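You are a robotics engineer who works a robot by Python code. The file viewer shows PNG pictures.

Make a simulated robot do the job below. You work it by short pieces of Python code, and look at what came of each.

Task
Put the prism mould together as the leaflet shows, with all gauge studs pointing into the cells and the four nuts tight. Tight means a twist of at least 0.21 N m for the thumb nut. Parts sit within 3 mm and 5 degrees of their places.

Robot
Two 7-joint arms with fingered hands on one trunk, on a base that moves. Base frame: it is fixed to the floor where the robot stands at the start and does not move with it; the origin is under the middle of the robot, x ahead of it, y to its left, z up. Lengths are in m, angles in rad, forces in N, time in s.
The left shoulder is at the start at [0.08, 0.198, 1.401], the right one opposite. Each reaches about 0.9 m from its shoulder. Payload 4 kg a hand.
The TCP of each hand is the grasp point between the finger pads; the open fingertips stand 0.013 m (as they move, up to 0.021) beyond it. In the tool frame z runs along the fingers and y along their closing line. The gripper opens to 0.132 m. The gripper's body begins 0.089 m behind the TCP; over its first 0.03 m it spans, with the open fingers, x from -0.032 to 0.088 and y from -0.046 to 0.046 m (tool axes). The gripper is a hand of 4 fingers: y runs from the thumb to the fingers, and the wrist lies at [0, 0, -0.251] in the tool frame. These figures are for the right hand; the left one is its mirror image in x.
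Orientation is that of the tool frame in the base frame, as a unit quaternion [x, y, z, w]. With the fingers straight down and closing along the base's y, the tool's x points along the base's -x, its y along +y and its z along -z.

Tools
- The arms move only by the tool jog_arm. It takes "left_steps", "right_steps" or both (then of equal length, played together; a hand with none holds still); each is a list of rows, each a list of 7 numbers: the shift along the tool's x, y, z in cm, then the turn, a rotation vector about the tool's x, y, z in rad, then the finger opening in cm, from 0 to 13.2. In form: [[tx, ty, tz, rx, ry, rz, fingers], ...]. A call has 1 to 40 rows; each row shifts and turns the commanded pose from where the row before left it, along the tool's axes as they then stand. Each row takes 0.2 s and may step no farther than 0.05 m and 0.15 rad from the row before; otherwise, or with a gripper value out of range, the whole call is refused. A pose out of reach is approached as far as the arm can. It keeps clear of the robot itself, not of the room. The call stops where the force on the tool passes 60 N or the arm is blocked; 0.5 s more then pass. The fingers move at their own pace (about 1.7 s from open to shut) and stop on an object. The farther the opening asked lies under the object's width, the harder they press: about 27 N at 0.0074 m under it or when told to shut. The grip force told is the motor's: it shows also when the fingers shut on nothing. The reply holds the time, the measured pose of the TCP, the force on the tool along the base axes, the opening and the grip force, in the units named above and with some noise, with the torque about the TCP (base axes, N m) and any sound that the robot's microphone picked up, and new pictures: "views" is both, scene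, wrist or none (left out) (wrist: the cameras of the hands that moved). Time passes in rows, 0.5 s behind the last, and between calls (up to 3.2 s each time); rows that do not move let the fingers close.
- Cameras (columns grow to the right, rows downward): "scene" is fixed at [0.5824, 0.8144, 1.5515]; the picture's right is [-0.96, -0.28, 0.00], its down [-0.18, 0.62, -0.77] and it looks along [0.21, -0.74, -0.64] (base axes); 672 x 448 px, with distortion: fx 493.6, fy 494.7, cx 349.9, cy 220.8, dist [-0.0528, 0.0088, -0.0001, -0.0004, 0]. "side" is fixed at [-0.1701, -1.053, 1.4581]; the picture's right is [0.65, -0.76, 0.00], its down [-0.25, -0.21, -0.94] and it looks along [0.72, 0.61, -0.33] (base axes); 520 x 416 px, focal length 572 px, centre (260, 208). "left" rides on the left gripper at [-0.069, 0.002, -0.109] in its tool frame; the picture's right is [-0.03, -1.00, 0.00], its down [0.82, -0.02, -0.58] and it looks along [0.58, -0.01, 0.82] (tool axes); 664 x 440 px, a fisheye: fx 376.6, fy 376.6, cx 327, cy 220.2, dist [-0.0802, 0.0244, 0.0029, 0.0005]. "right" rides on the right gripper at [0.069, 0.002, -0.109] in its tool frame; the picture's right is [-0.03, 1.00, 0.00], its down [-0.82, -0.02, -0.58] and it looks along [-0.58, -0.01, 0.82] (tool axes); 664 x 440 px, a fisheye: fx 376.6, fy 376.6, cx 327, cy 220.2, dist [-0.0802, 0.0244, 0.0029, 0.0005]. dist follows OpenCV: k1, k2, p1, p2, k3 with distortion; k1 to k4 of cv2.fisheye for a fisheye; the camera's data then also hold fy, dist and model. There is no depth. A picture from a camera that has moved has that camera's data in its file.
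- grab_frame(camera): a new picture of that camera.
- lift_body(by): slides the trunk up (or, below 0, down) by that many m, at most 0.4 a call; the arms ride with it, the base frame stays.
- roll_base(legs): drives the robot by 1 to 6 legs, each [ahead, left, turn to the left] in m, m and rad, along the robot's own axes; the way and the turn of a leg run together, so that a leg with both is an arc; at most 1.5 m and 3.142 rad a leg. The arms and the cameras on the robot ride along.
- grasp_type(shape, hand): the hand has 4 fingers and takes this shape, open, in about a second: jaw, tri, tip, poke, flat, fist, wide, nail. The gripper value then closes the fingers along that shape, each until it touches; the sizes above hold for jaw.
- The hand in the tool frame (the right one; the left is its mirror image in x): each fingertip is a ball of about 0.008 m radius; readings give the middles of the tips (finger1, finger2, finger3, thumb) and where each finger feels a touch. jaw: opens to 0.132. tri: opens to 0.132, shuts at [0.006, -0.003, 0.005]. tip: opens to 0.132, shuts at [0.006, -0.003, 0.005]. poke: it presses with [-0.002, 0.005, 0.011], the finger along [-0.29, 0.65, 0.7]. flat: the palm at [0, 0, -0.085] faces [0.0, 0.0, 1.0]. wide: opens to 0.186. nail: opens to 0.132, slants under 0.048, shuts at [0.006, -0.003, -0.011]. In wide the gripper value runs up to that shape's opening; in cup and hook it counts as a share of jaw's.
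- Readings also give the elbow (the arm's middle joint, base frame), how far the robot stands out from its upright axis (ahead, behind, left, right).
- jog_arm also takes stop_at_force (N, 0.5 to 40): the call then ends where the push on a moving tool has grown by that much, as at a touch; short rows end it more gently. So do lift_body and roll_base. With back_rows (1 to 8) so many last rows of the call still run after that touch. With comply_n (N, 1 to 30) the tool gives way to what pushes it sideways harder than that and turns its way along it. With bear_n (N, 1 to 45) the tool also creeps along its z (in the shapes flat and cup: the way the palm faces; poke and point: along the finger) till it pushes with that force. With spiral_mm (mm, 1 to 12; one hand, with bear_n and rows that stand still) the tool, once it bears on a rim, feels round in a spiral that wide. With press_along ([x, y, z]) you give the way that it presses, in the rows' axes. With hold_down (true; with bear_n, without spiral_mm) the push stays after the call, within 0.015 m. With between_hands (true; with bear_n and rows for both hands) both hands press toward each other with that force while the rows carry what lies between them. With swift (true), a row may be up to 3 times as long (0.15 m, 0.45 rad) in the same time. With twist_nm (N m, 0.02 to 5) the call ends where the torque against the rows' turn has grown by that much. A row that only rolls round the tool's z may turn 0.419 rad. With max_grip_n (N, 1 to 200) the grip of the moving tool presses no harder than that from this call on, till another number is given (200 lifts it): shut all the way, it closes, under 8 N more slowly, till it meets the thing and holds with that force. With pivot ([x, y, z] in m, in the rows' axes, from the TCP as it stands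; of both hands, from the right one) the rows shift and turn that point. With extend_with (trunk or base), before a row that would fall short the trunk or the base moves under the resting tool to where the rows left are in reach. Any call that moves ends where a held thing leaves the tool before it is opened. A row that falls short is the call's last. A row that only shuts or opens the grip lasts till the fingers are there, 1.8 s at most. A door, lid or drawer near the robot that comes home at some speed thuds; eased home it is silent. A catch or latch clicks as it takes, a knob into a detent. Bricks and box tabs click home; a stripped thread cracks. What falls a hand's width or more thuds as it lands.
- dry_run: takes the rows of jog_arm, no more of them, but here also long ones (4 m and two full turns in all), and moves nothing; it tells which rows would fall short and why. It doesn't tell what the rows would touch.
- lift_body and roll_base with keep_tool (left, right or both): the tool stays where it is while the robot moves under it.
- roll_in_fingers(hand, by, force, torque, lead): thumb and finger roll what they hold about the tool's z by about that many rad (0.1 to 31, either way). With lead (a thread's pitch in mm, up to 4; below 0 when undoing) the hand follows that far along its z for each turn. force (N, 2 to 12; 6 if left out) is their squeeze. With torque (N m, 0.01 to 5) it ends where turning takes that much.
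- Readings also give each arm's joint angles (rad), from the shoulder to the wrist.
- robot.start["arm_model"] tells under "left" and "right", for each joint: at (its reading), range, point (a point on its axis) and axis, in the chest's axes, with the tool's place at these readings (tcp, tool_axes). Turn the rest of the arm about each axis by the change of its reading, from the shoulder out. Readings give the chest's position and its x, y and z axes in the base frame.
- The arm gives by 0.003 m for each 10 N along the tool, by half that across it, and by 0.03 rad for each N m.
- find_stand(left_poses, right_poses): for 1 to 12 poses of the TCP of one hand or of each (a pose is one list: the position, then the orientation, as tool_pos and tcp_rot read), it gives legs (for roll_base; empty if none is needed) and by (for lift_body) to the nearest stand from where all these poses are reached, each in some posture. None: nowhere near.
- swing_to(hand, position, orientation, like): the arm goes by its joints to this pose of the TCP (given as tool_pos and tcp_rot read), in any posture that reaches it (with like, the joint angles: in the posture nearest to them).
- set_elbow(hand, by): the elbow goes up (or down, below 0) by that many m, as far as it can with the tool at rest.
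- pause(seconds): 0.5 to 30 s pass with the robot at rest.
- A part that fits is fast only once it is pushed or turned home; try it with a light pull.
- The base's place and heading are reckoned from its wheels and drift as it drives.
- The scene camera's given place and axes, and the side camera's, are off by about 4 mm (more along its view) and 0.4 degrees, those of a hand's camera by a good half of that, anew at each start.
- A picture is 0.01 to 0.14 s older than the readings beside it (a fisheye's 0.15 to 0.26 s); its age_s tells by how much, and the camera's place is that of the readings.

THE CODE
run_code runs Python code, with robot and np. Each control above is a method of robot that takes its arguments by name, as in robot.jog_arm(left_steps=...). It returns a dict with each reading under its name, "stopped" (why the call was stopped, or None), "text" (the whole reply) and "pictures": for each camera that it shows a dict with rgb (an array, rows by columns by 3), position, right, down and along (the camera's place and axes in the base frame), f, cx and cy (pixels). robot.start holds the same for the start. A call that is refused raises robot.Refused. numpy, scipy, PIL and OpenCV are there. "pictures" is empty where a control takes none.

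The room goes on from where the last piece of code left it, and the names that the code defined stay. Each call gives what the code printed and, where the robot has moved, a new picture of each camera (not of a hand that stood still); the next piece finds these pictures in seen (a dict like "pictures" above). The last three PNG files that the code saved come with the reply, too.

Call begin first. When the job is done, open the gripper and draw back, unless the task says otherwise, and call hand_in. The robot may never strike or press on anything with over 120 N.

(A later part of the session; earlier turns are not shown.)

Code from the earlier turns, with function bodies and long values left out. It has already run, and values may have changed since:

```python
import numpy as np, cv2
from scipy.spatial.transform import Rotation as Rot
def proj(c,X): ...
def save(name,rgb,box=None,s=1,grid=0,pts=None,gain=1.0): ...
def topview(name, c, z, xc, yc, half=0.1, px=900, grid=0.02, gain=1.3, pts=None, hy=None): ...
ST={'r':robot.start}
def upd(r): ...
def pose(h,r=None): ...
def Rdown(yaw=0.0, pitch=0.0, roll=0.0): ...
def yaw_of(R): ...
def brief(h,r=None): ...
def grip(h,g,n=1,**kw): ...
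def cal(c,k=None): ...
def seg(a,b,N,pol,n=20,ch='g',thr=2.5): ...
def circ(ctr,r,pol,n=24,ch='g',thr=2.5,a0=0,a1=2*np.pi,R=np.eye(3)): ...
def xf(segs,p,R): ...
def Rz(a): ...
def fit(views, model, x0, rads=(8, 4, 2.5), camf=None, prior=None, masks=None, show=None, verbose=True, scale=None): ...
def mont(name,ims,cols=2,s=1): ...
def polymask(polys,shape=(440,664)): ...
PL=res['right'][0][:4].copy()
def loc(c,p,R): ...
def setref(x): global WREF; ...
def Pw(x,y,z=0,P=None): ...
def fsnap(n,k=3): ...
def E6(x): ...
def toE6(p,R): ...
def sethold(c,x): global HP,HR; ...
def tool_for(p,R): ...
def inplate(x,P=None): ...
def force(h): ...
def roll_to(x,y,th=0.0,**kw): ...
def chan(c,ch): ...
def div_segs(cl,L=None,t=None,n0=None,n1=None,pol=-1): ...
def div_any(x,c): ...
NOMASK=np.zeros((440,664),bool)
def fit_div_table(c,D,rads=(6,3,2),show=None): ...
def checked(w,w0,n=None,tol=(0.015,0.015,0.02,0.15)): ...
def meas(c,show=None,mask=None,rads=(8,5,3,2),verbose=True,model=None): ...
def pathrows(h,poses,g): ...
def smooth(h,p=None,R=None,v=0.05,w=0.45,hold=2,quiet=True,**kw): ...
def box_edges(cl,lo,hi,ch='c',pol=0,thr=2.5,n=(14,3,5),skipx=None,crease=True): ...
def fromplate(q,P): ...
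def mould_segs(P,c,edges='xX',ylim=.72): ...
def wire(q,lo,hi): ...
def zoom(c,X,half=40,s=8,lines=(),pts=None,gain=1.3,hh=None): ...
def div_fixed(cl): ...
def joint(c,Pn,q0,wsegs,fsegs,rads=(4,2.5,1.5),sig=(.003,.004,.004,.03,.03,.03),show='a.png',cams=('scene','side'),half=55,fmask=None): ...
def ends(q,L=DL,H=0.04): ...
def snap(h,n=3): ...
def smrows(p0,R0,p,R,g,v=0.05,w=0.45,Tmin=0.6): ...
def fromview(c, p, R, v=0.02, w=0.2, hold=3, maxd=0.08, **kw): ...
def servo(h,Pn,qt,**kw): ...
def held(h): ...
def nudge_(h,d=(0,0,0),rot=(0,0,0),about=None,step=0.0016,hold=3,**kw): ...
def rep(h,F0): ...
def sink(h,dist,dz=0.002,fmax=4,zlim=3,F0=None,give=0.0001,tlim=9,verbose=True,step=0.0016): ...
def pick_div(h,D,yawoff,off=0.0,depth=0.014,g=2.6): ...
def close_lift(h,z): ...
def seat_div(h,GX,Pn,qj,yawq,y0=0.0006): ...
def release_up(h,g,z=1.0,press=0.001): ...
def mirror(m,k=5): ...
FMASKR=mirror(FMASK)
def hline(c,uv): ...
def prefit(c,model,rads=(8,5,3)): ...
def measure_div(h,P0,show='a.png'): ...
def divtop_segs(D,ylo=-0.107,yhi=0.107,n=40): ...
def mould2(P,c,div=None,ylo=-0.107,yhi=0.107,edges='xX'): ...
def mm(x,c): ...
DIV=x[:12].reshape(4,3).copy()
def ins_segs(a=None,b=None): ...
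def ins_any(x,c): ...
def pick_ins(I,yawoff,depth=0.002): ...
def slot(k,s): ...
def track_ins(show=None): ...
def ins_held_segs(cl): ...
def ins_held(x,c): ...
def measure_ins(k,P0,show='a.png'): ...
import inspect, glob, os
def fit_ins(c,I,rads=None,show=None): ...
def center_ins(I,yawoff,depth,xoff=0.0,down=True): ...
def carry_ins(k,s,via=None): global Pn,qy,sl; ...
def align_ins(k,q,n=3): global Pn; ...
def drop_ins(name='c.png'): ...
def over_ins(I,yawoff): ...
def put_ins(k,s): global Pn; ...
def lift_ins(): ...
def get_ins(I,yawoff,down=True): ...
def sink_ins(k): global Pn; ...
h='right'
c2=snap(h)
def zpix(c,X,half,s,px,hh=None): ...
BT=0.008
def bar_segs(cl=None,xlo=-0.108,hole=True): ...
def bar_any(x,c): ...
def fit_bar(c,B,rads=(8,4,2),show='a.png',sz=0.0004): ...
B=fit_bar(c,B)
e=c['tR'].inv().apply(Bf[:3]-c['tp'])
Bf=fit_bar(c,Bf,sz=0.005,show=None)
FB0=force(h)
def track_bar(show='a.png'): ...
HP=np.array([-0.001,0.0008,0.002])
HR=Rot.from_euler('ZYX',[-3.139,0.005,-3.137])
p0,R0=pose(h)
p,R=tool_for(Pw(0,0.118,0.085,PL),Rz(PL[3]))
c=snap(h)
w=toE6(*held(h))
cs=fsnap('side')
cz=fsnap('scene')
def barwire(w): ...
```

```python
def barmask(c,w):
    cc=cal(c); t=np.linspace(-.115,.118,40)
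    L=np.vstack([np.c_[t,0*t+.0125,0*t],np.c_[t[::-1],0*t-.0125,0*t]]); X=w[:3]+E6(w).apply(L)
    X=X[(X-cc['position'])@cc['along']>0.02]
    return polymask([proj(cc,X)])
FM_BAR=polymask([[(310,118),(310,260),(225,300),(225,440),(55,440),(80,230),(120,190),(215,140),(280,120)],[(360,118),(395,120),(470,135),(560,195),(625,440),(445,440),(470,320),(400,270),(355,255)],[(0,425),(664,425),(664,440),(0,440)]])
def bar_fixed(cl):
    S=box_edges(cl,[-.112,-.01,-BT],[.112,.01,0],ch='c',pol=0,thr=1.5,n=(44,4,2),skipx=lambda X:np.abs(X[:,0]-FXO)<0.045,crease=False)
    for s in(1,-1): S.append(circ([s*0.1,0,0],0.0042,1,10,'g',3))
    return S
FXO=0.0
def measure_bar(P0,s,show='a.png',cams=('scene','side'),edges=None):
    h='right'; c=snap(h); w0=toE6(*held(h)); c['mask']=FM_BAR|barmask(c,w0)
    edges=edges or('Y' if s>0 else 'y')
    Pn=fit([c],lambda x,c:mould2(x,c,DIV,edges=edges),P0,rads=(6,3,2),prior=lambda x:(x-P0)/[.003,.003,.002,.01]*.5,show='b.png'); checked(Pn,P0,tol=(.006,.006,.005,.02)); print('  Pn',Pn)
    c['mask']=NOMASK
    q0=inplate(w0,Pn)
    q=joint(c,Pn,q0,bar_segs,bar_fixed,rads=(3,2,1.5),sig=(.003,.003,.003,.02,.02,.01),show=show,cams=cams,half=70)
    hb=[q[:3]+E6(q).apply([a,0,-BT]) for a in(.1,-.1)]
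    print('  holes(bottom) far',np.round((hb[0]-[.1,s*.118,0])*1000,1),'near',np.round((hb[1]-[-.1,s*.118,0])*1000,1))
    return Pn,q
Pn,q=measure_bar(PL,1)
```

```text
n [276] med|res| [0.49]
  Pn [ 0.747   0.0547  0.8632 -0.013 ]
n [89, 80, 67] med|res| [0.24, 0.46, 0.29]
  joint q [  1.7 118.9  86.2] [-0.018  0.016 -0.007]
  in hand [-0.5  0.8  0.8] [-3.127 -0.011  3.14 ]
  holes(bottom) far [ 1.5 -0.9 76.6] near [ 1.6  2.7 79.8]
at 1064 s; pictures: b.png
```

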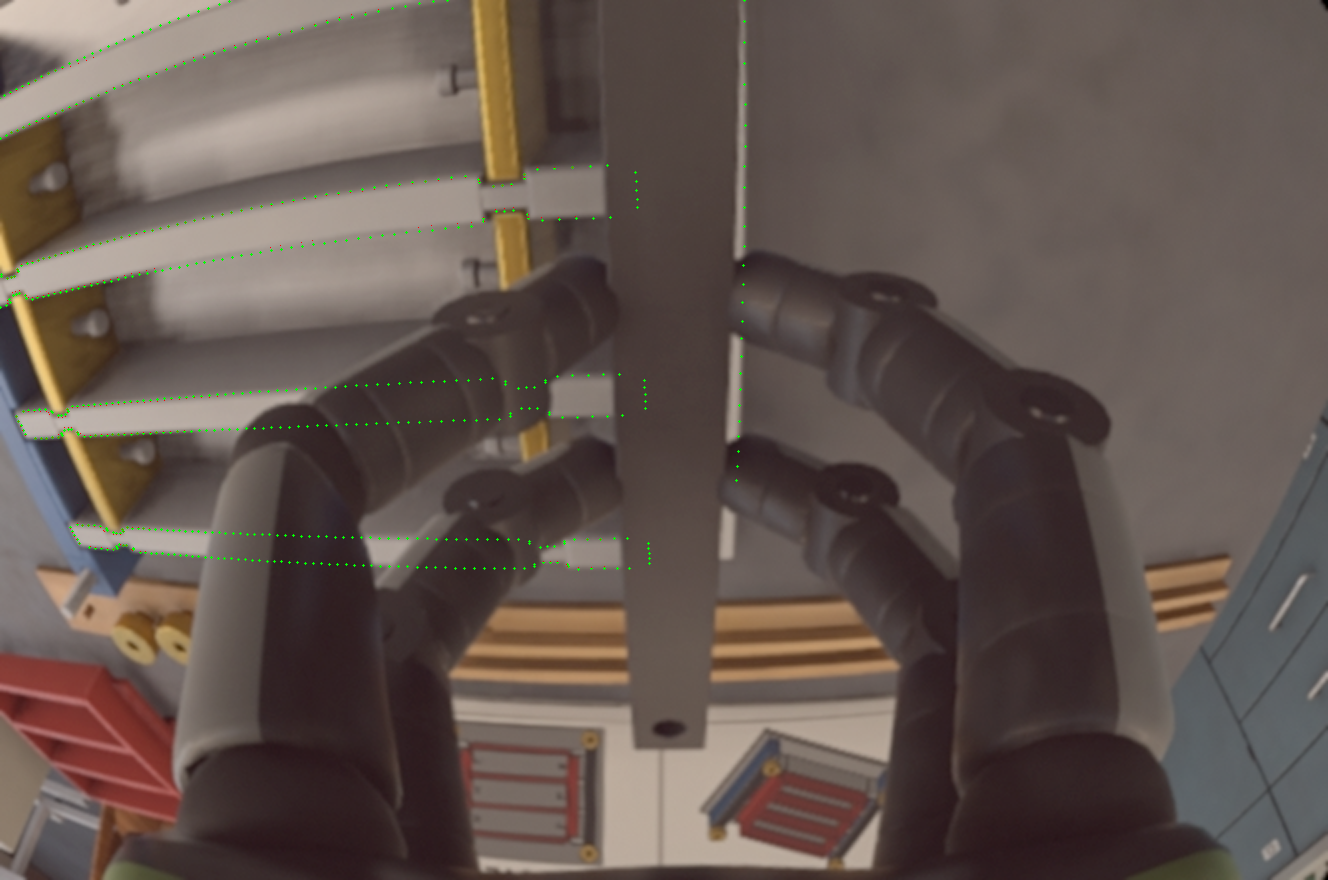

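View /workdir/runs/start0/a.png

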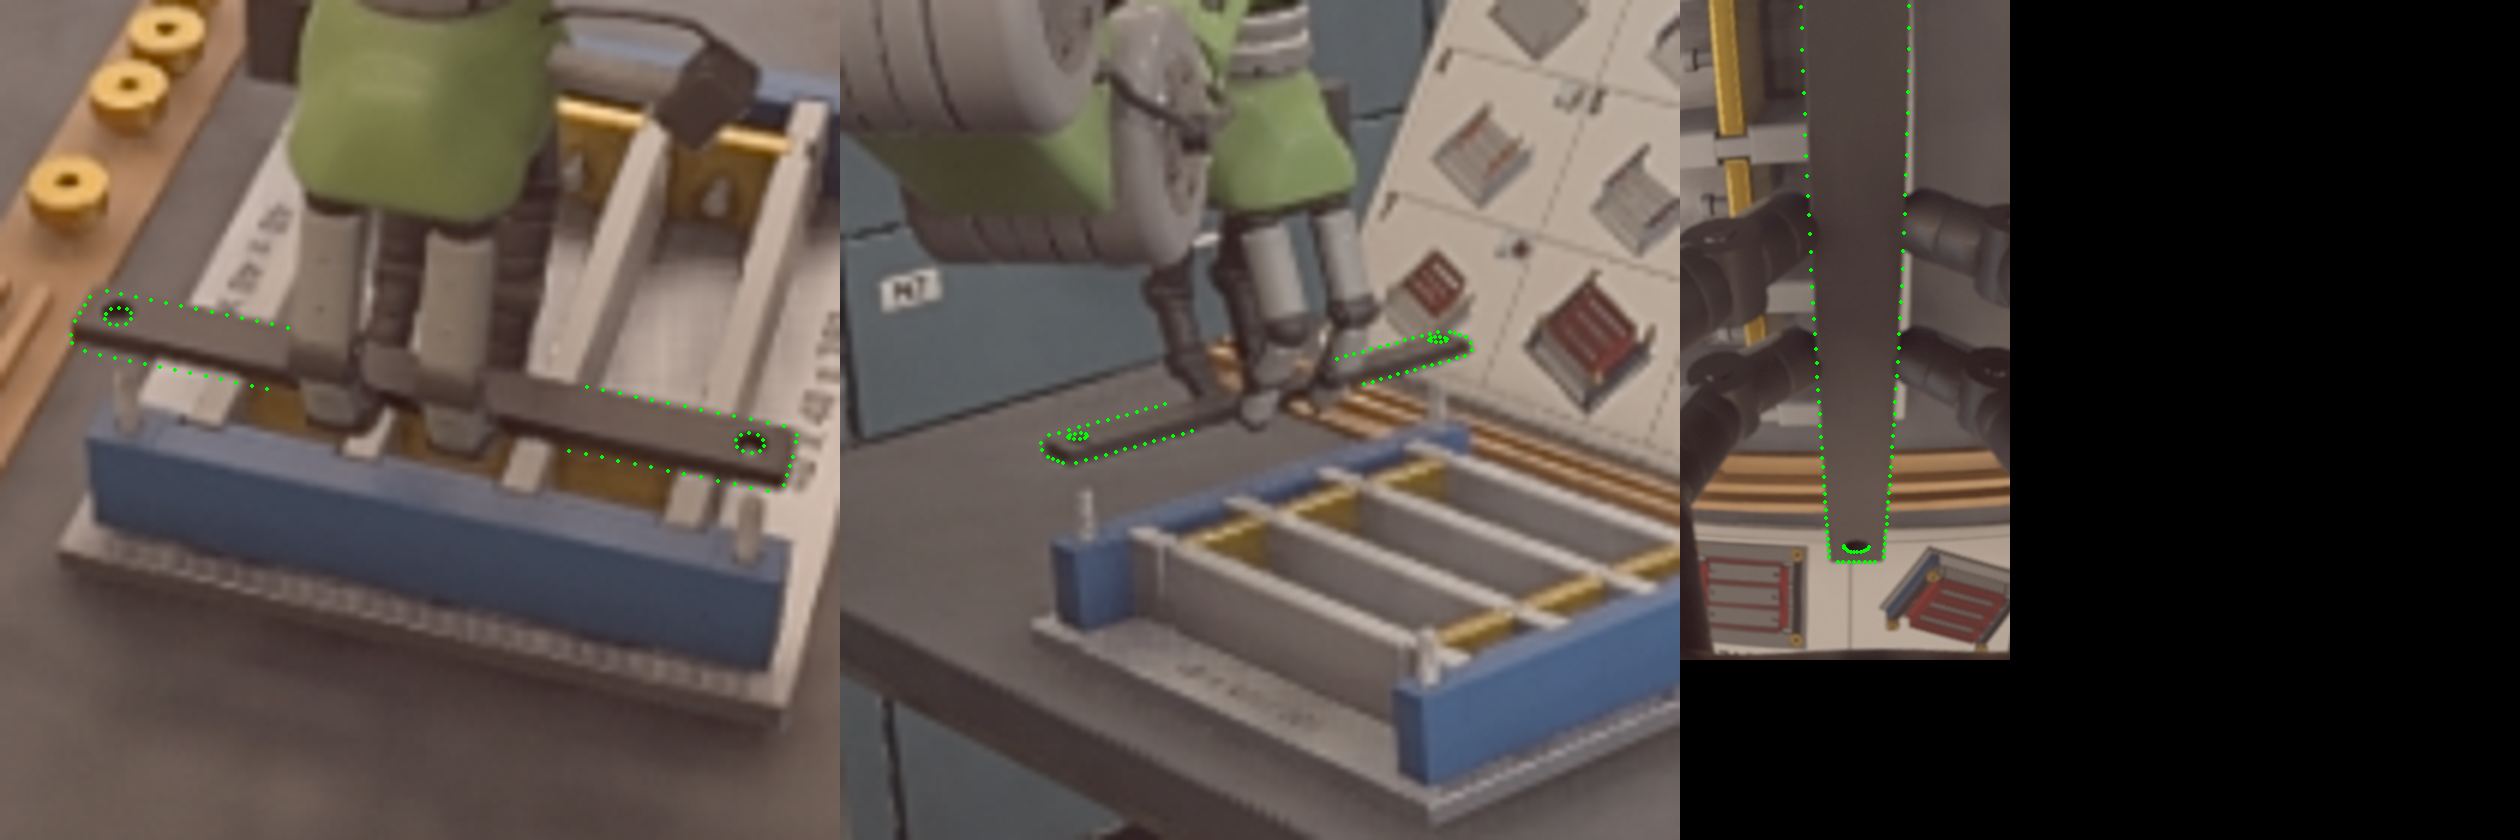

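```python
def measure_bar(P0,s,show='a.png',cams=('scene','side'),edges=None,fix=None):
    h='right'; c=snap(h); w0=toE6(*held(h)); c['mask']=FM_BAR|barmask(c,w0)
    edges=edges or('Y' if s>0 else 'y')
    Pn=fit([c],lambda x,c:mould2(x,c,DIV,edges=edges),P0,rads=(6,3,2),prior=lambda x:(x-P0)/[.003,.003,.002,.01]*.5,verbose=False); checked(Pn,P0,tol=(.006,.006,.005,.02)); print('  Pn',Pn)
    c['mask']=NOMASK
    q0=inplate(w0,Pn)
    q=joint(c,Pn,q0,bar_segs,bar_fixed,rads=(3,2,1.5),sig=(.003,.003,.003,.02,.02,.01),show=None,cams=cams,half=70)
    hb=[q[:3]+E6(q).apply([a,0,-BT]) for a in(.1,-.1)]
    print('  holes(bottom) far',np.round((hb[0]-[.1,s*.118,0])*1000,1),'near',np.round((hb[1]-[-.1,s*.118,0])*1000,1))
    if show:
        ims=[]; w=fromplate(q,PL)
        for n in('scene','side'):
            v=fsnap(n)
            for a in(.1,-.1):
                pts=np.vstack([s_['X'] for s_ in xf(bar_fixed(loc(v,w[:3],E6(w))),w[:3],E6(w))]+[circ(Pw(a,s*.118,.063,PL),.003,0,10)['X'],circ(Pw(a,s*.118,.04,PL),.004,0,10)['X']])
                ims.append(zoom(v,Pw(a,s*.118,.06,PL),18,12,pts=pts,gain=1.5))
        mont(show,ims,2)
    return Pn,q
servo(h,Pn,[0,0.118,0.075,0],v=0.01,w=0.05)
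Pn,q=measure_bar(Pn,1)
```

```text
Pn [ 0.7466  0.0559  0.8641 -0.0154]
n [90, 73, 74] med|res| [0.2, 0.32, 0.24]
  joint q [ -0.1 116.9  74.7] [-0.    -0.004 -0.007]
  in hand [-0.2  0.9  1.3] [-3.126 -0.005  3.138]
  holes(bottom) far [-0.1 -1.2 67.1] near [-0.1 -1.2 66.3]
at 1066 s; pictures: scene, right, side, a.png
```

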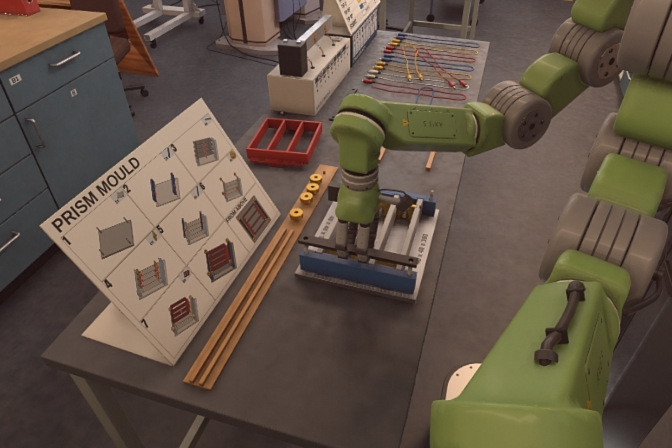

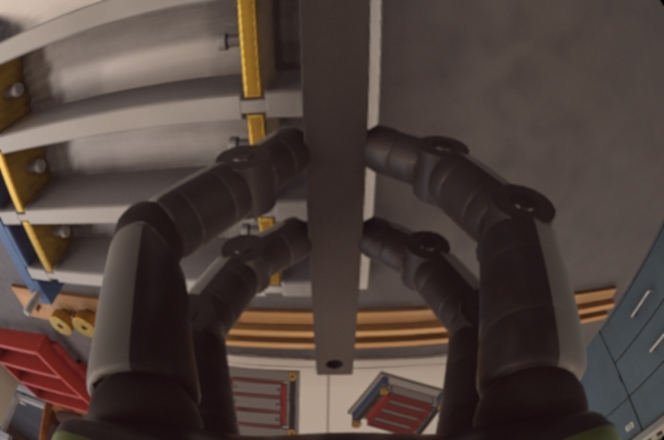

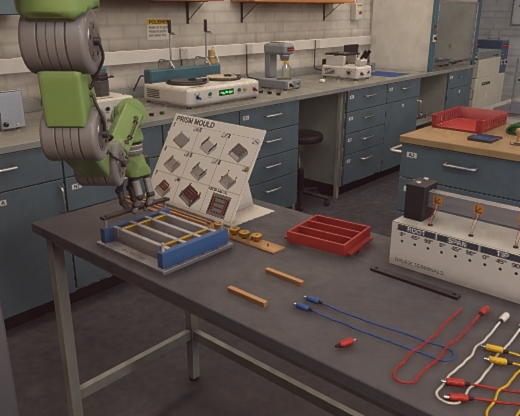

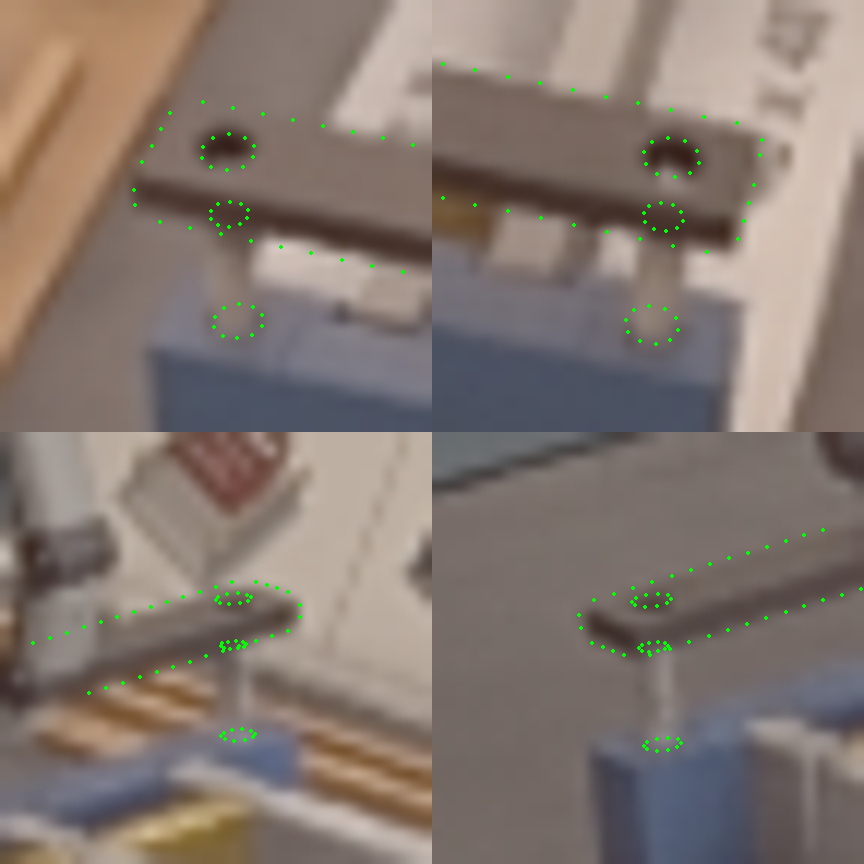

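```python
nudge_(h,[0.0003,0.0011,0])
st,F0=sink(h,0.009,dz=.0015,fmax=3,zlim=1.5,give=0.0002); print(st)
Pn,q=measure_bar(Pn,1)
```

```text
[0.7474 0.1716 0.938 ] F [-0.1 -0.   0. ] T [-0.01, 0.0, 0.02] 
   [0.7473 0.1722 0.9371] F [-0.1 -0.1 -0.1] T [-0.02, -0.02, -0.01] 
   [0.7479 0.1727 0.9346] F [0.4 0.8 0.5] T [0.0, 0.04, 0.0] 
   [0.7486 0.1722 0.9324] F [-0.   0.2  0.4] T [0.01, 0.01, -0.01] 
   [0.7481 0.1721 0.9311] F [-0.5  0.1  0. ] T [-0.02, 0.01, 0.05] 
   [0.7465 0.1729 0.9312] F [-0.1  1.2  0.1] T [0.02, 0.01, -0.01] 
end
  Pn [ 0.7456  0.0558  0.8623 -0.0156]
n [87, 67, 59] med|res| [0.18, 0.43, 0.26]
  joint q [ -0.6 118.1  65.6] [ 0.001 -0.004 -0.011]
  in hand [-0.2  1.   1.2] [-3.127 -0.004  3.135]
  holes(bottom) far [-0.6  0.1 58. ] near [-0.6 -0.1 57.2]
at 1074 s; pictures: scene, right, side, a.png
```

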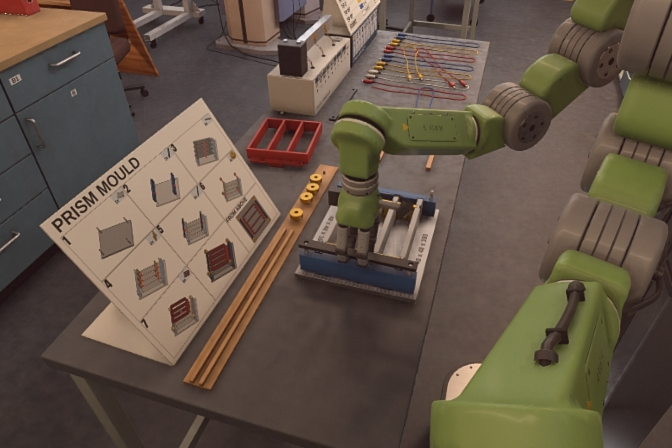

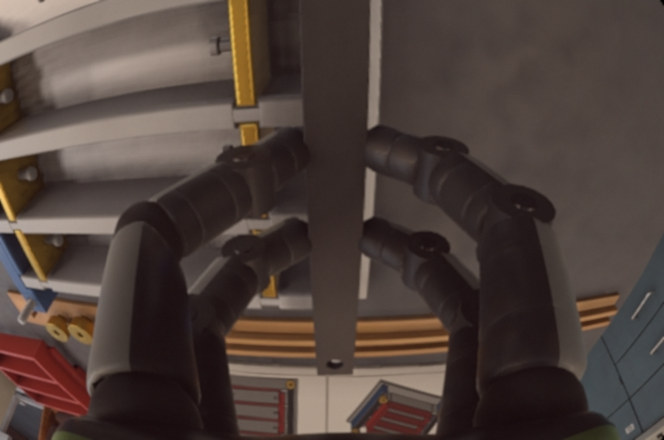

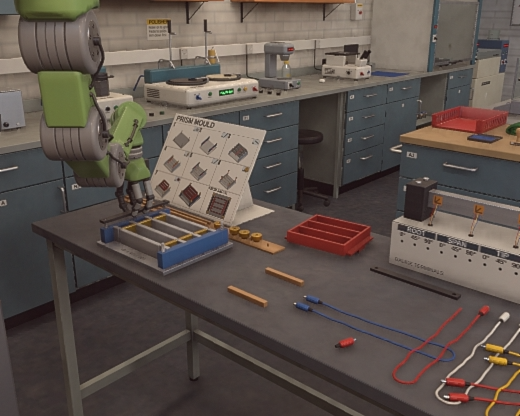

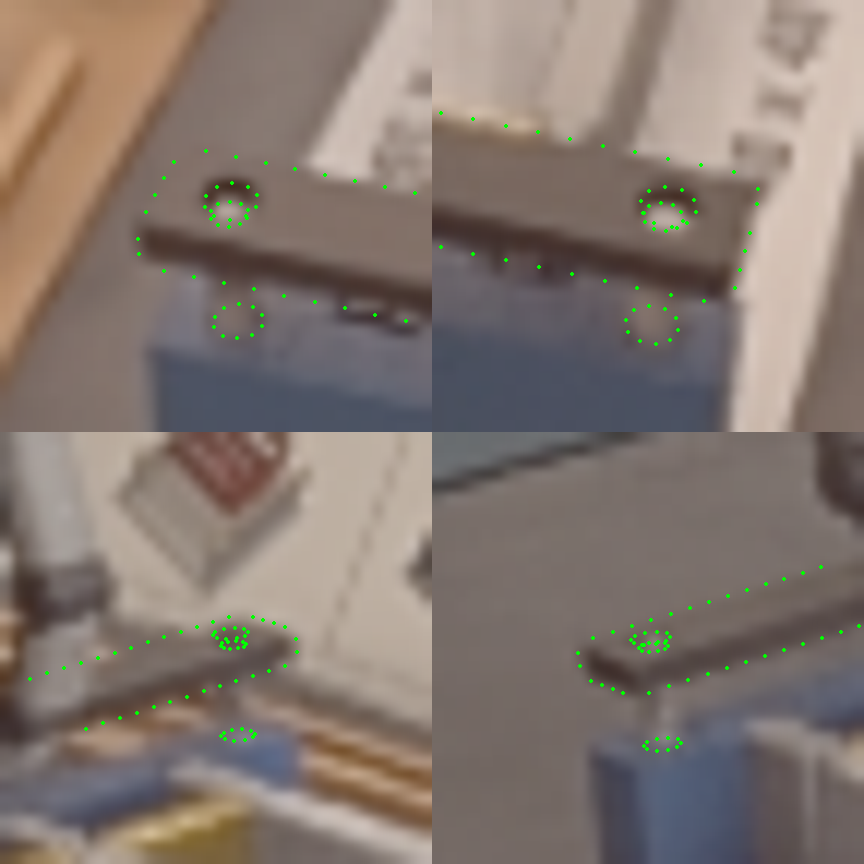

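```python
st,F0=sink(h,0.017,dz=.002,fmax=4,zlim=2.0,give=0.0002,F0=F0); print(st)
Pn,q=measure_bar(Pn,1)
```

```text
[0.7484 0.1724 0.9274] F [-0.4  1.6  0.2] T [0.02, 0.0, 0.0] 
   [0.7465 0.1735 0.9259] F [0.2 0.4 0.6] T [0.02, 0.01, 0.02] 
   [0.7476 0.1732 0.9237] F [-0.1  0.2  0.3] T [-0.01, -0.03, 0.03] 
   [0.7481 0.1721 0.9211] F [-0.2  0.4  0.1] T [0.01, -0.01, -0.03] 
   [0.7479 0.173  0.92  ] F [-0.2  0.3  0.1] T [0.0, -0.02, 0.0] 
   [0.7466 0.1731 0.9192] F [-0.2  0.2  0.9] T [-0.03, -0.02, 0.01] 
   [0.7466 0.1727 0.9188] F [-0.9  0.   3.9] T [-0.07, -0.08, 0.02] 
force
  Pn [ 0.7454  0.0553  0.8622 -0.0132]
n [79, 50, 42] med|res| [0.24, 0.46, 0.45]
  joint q [  0.2 118.9  52.3] [-0.002 -0.019 -0.012]
  in hand [-0.5  1.   2.9] [-3.126  0.008  3.135]
  holes(bottom) far [ 0.3  0.6 46.2] near [ 0.3  1.  42.4]
at 1083 s; pictures: scene, right, side, a.png
```

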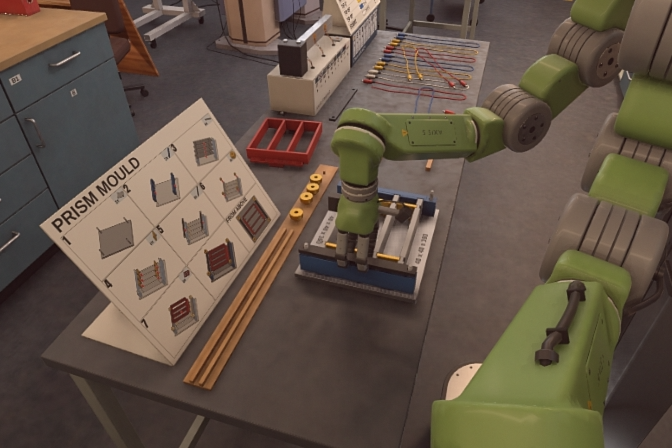

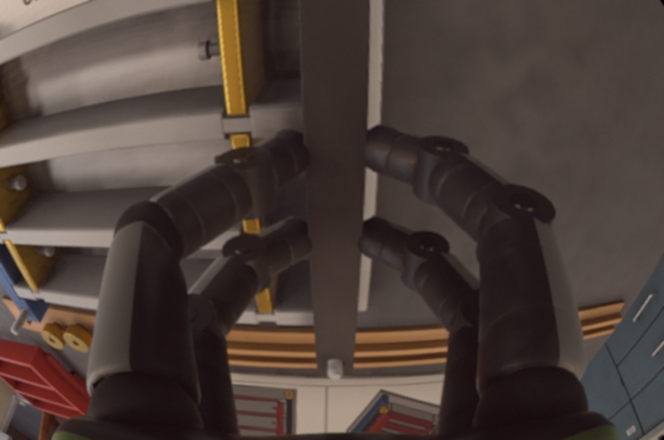

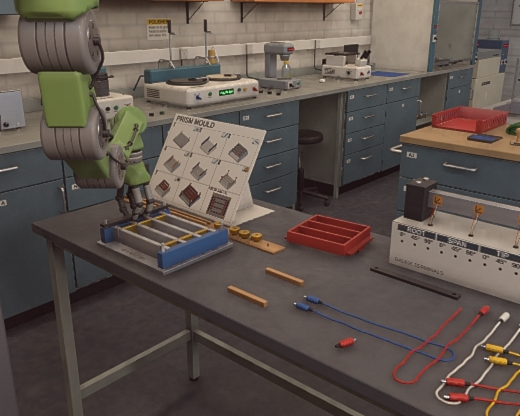

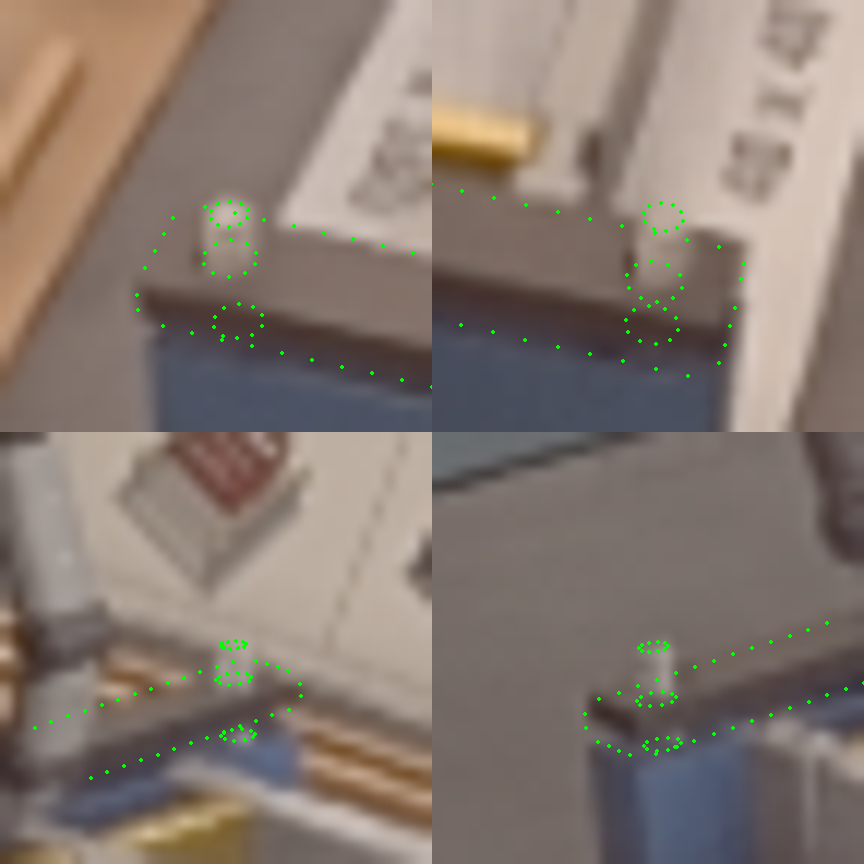

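```python
nudge_(h,[0,0,0.0012],hold=1); grip(h,2.9,n=3)
r=nudge_(h,[0,0,0.02],step=0.004,stop_at_force=3); brief(h)
p0,R0=pose(h); smooth(h,[p0[0],p0[1],0.99],v=0.06)
def seated(s,name='a.png',z=0.048):
    ims=[]; w=fromplate(np.array([0,s*.118,z,0,0,0]),PL)
    for n in('scene','side'):
        v=fsnap(n)
        for a in(.1,-.1):
            pts=np.vstack([s_['X'] for s_ in xf(bar_fixed(loc(v,w[:3],E6(w))),w[:3],E6(w))]+[circ(Pw(a,s*.118,.063,PL),.003,0,10)['X']])
            ims.append(zoom(v,Pw(a,s*.118,.05,PL),18,12,pts=pts,gain=1.5))
    mont(name,ims,2)
seated(1)
```

```text
right t 1085.5 pos [0.7489 0.1729 0.9183] yaw -0.1 z [ 0.008 -0.004 -1.   ] F [0.2, 1.0, 0.8] T [-0.01, 0.02, 0.01] gap 0.0281 grip 0.1 stop None
    right_touch: [-, -, -, [0.0212, -0.0253, 0.015]]
    right joints allow a turn about the tool's z of: [1.571, -4.712]
right t 1087.5 pos [0.7479 0.1728 0.9368] yaw -0.1 z [ 0.008 -0.004 -1.   ] F [0.1, 0.1, -0.4] T [0.03, 0.0, 0.02] gap 0.0288 grip 0.0 stop None
    right joints allow a turn about the tool's z of: [1.571, -4.712]
at 1089 s; pictures: scene, right, side, a.png
```

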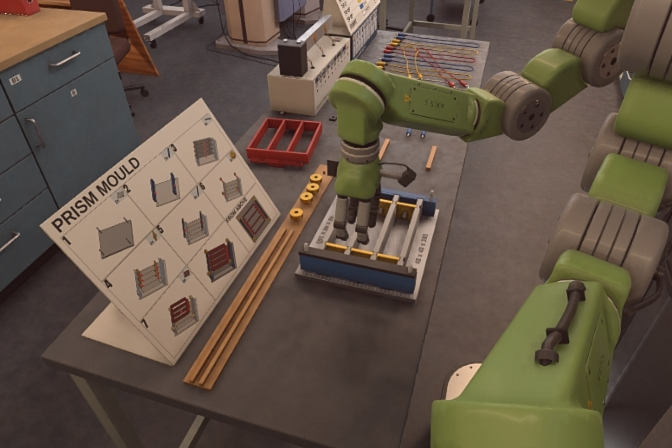

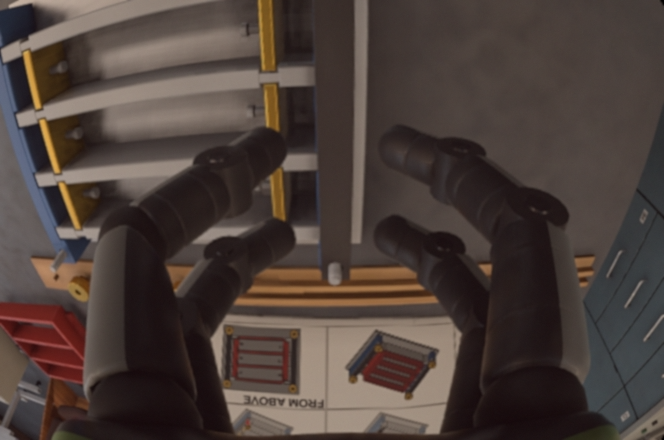

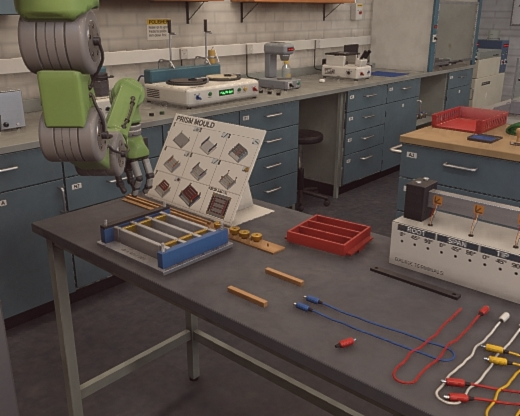

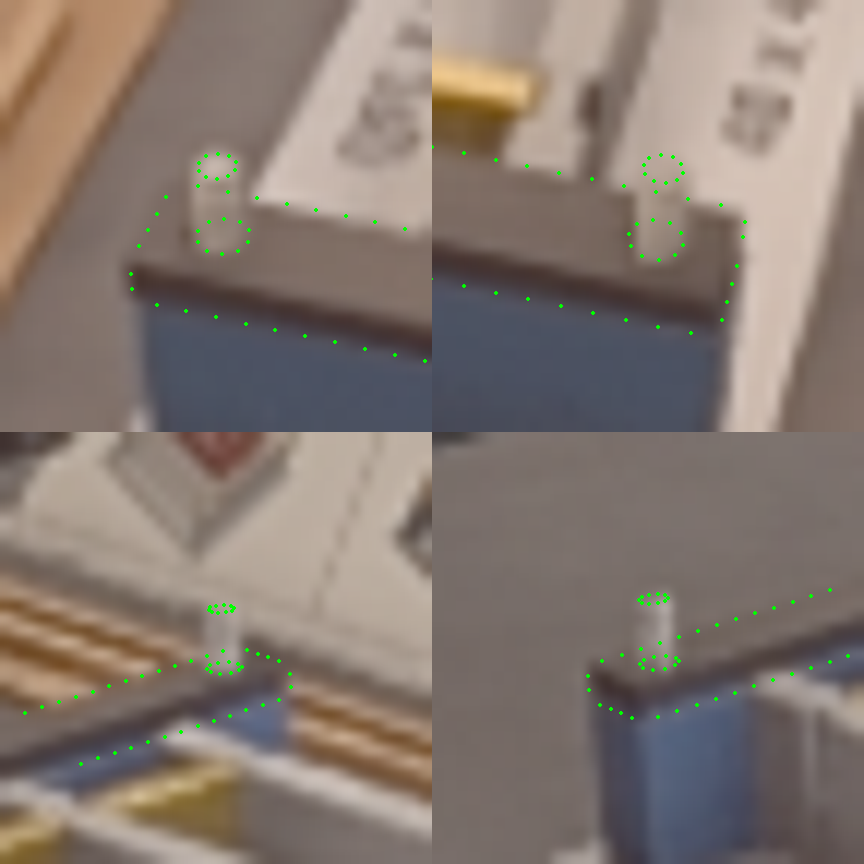

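```python
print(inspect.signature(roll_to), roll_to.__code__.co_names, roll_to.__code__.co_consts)
smooth(h,[0.76,-0.22,1.04],Rdown(0.0),v=0.13); grip(h,6.0,quiet=True)
roll_to(0.42,-0.20); print(ST['r']['robot x, y, heading']); brief(h)
smooth(h,[0.93,-0.55,1.04],Rdown(0.0),v=0.1,hold=3)
c1=snap(h); save('a.png',c1['rgb'],s=1.6,gain=1.5)
topview('b.png',cal(c1),0.858,0.99,-0.55,half=0.1,hy=0.15,px=1000,gain=1.6)
cs=fsnap('side'); zoom(cs,[0.99,-0.55,0.89],80,6,hh=60).save('c.png')
```

```text
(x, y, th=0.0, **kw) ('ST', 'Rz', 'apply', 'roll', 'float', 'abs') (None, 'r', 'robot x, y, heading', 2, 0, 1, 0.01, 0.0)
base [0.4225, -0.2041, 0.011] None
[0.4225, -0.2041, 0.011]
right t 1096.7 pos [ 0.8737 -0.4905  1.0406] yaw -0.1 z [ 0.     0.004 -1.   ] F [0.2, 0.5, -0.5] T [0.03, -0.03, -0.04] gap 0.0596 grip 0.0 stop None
at 1098 s; pictures: scene, right, left, side, a.png, b.png, c.png
```

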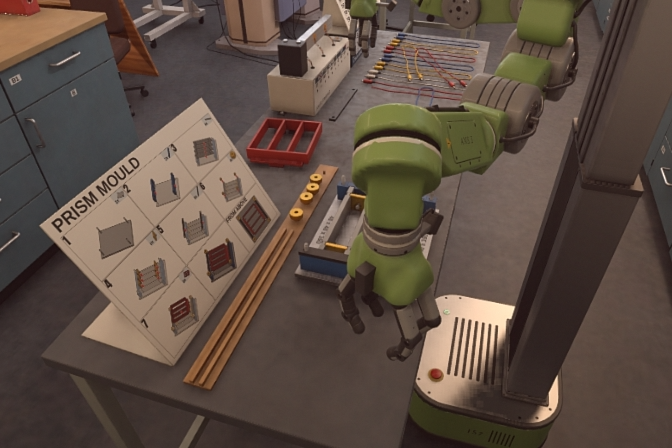

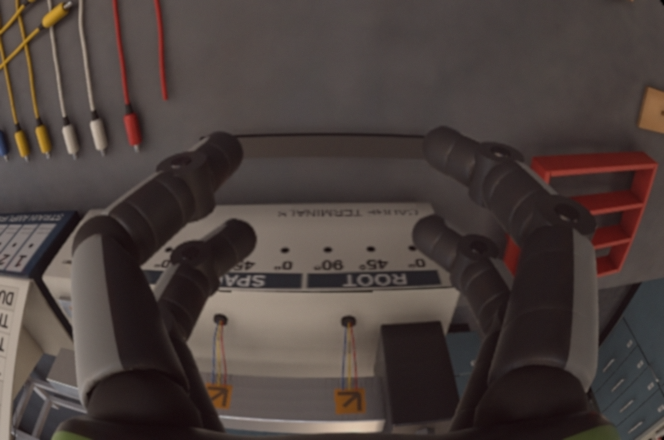

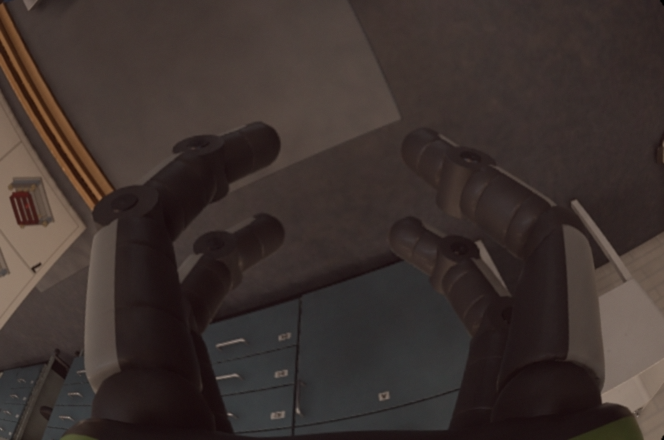

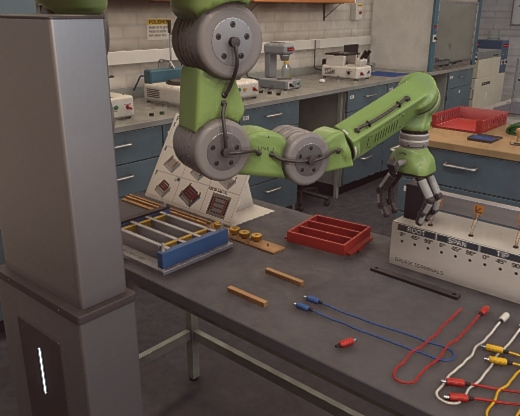

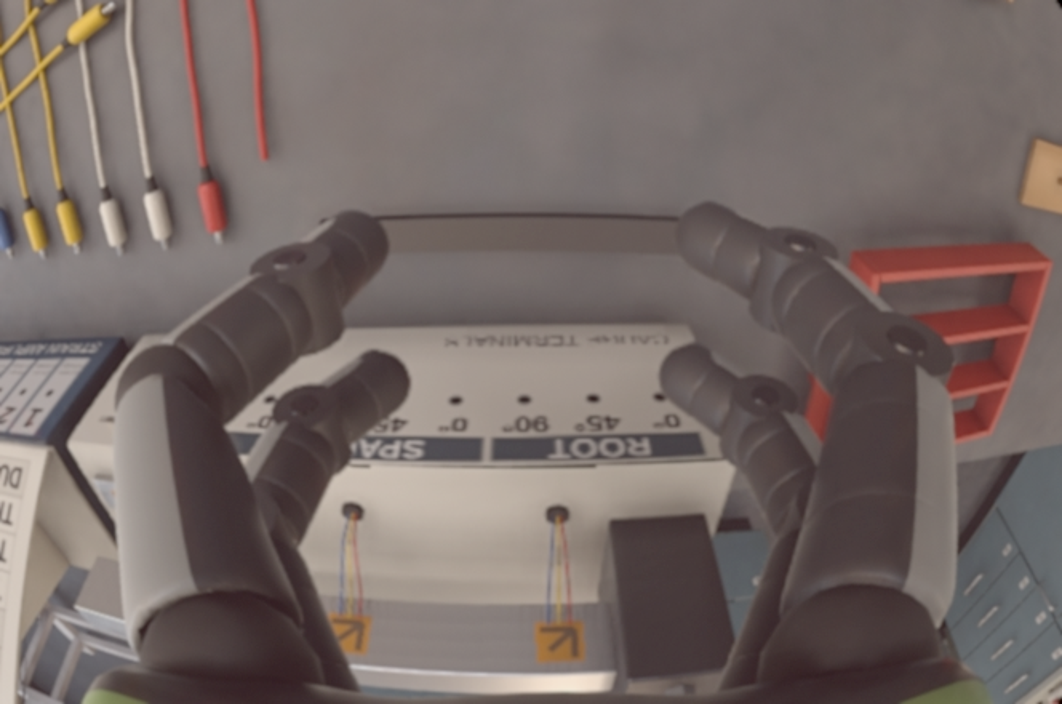

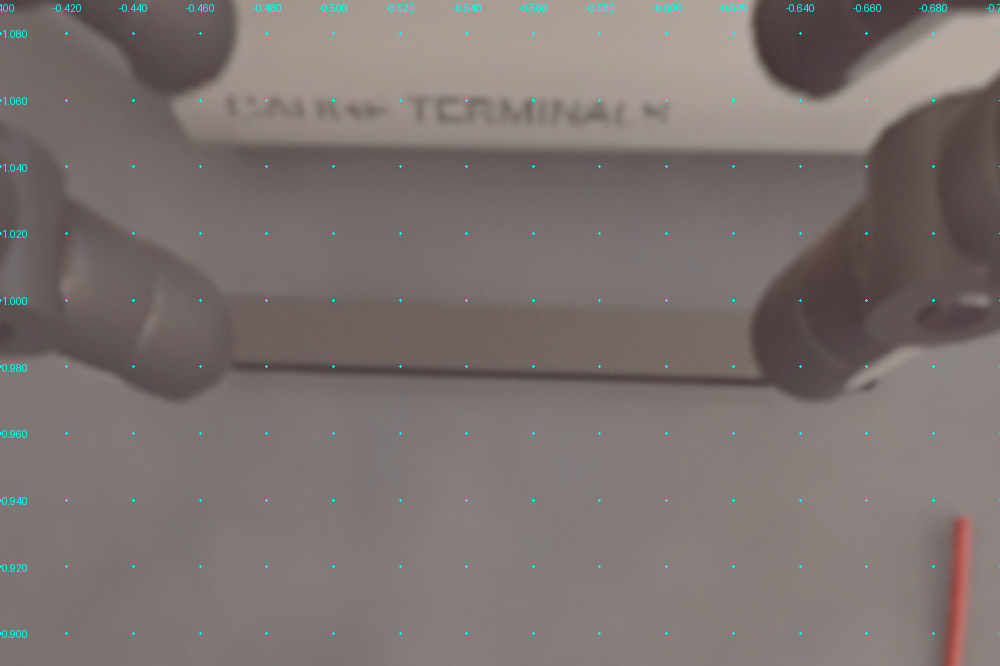

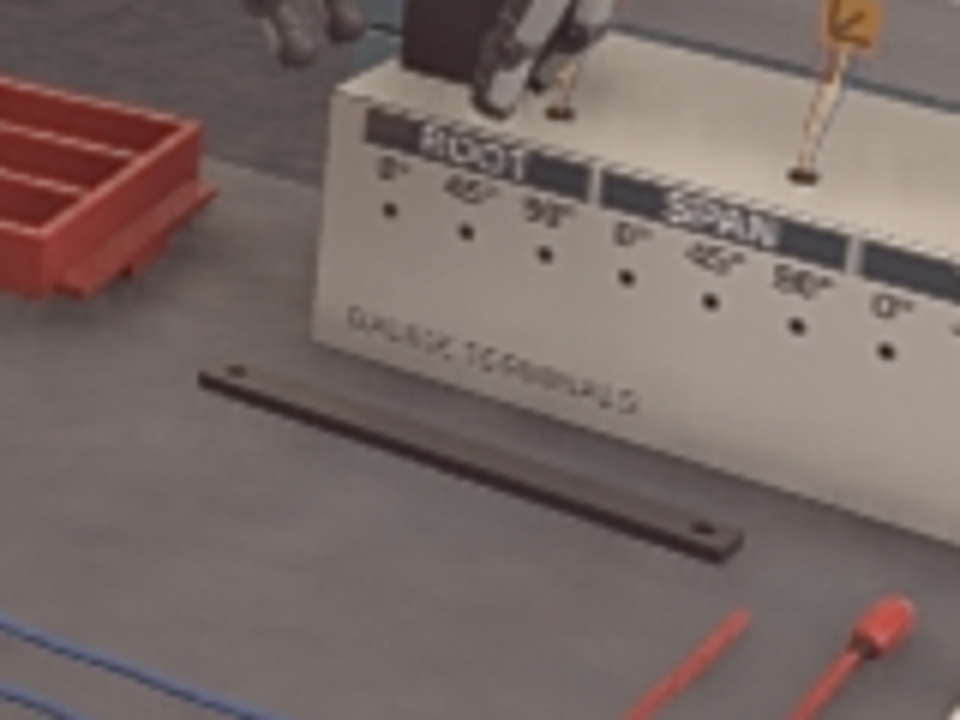

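```python
smooth(h,[0.93,-0.55,1.0],Rdown(np.pi/2-0.03),v=0.08); grip(h,10.0,quiet=True)
smooth(h,[0.95,-0.55,0.93],Rdown(np.pi/2-0.03),v=0.05,hold=3); brief(h); print(ST['r']['right_fingertips'],ST['r']['right_elbow'] if 'right_elbow' in ST['r'] else '')
c=snap(h); save('b.png',c['rgb'],s=1.6,gain=1.5)
topview('c.png',cal(c),0.858,0.97,-0.51,half=0.11,hy=0.11,px=880,gain=1.6)
cs=fsnap('side'); zoom(cs,[0.99,-0.55,0.92],80,6,hh=70).save('a.png')
```

```text
right t 1106.0 pos [ 0.9503 -0.5491  0.9308] yaw 88.2 z [ 0.003 -0.003 -1.   ] F [0.2, 0.3, -0.5] T [0.01, -0.02, 0.0] gap 0.0996 grip 0.1 stop None
    right joints allow a turn about the tool's z of: [4.189, -2.094]
[[0.0181, 0.0576, 0.0063], [-0.0177, 0.0588, 0.0059], [-0.0177, -0.0588, 0.0063], [0.0179, -0.057, 0.0054]] [0.6554, -0.4534, 1.1869]
at 1106 s; pictures: scene, right, side, b.png, c.png, a.png
```

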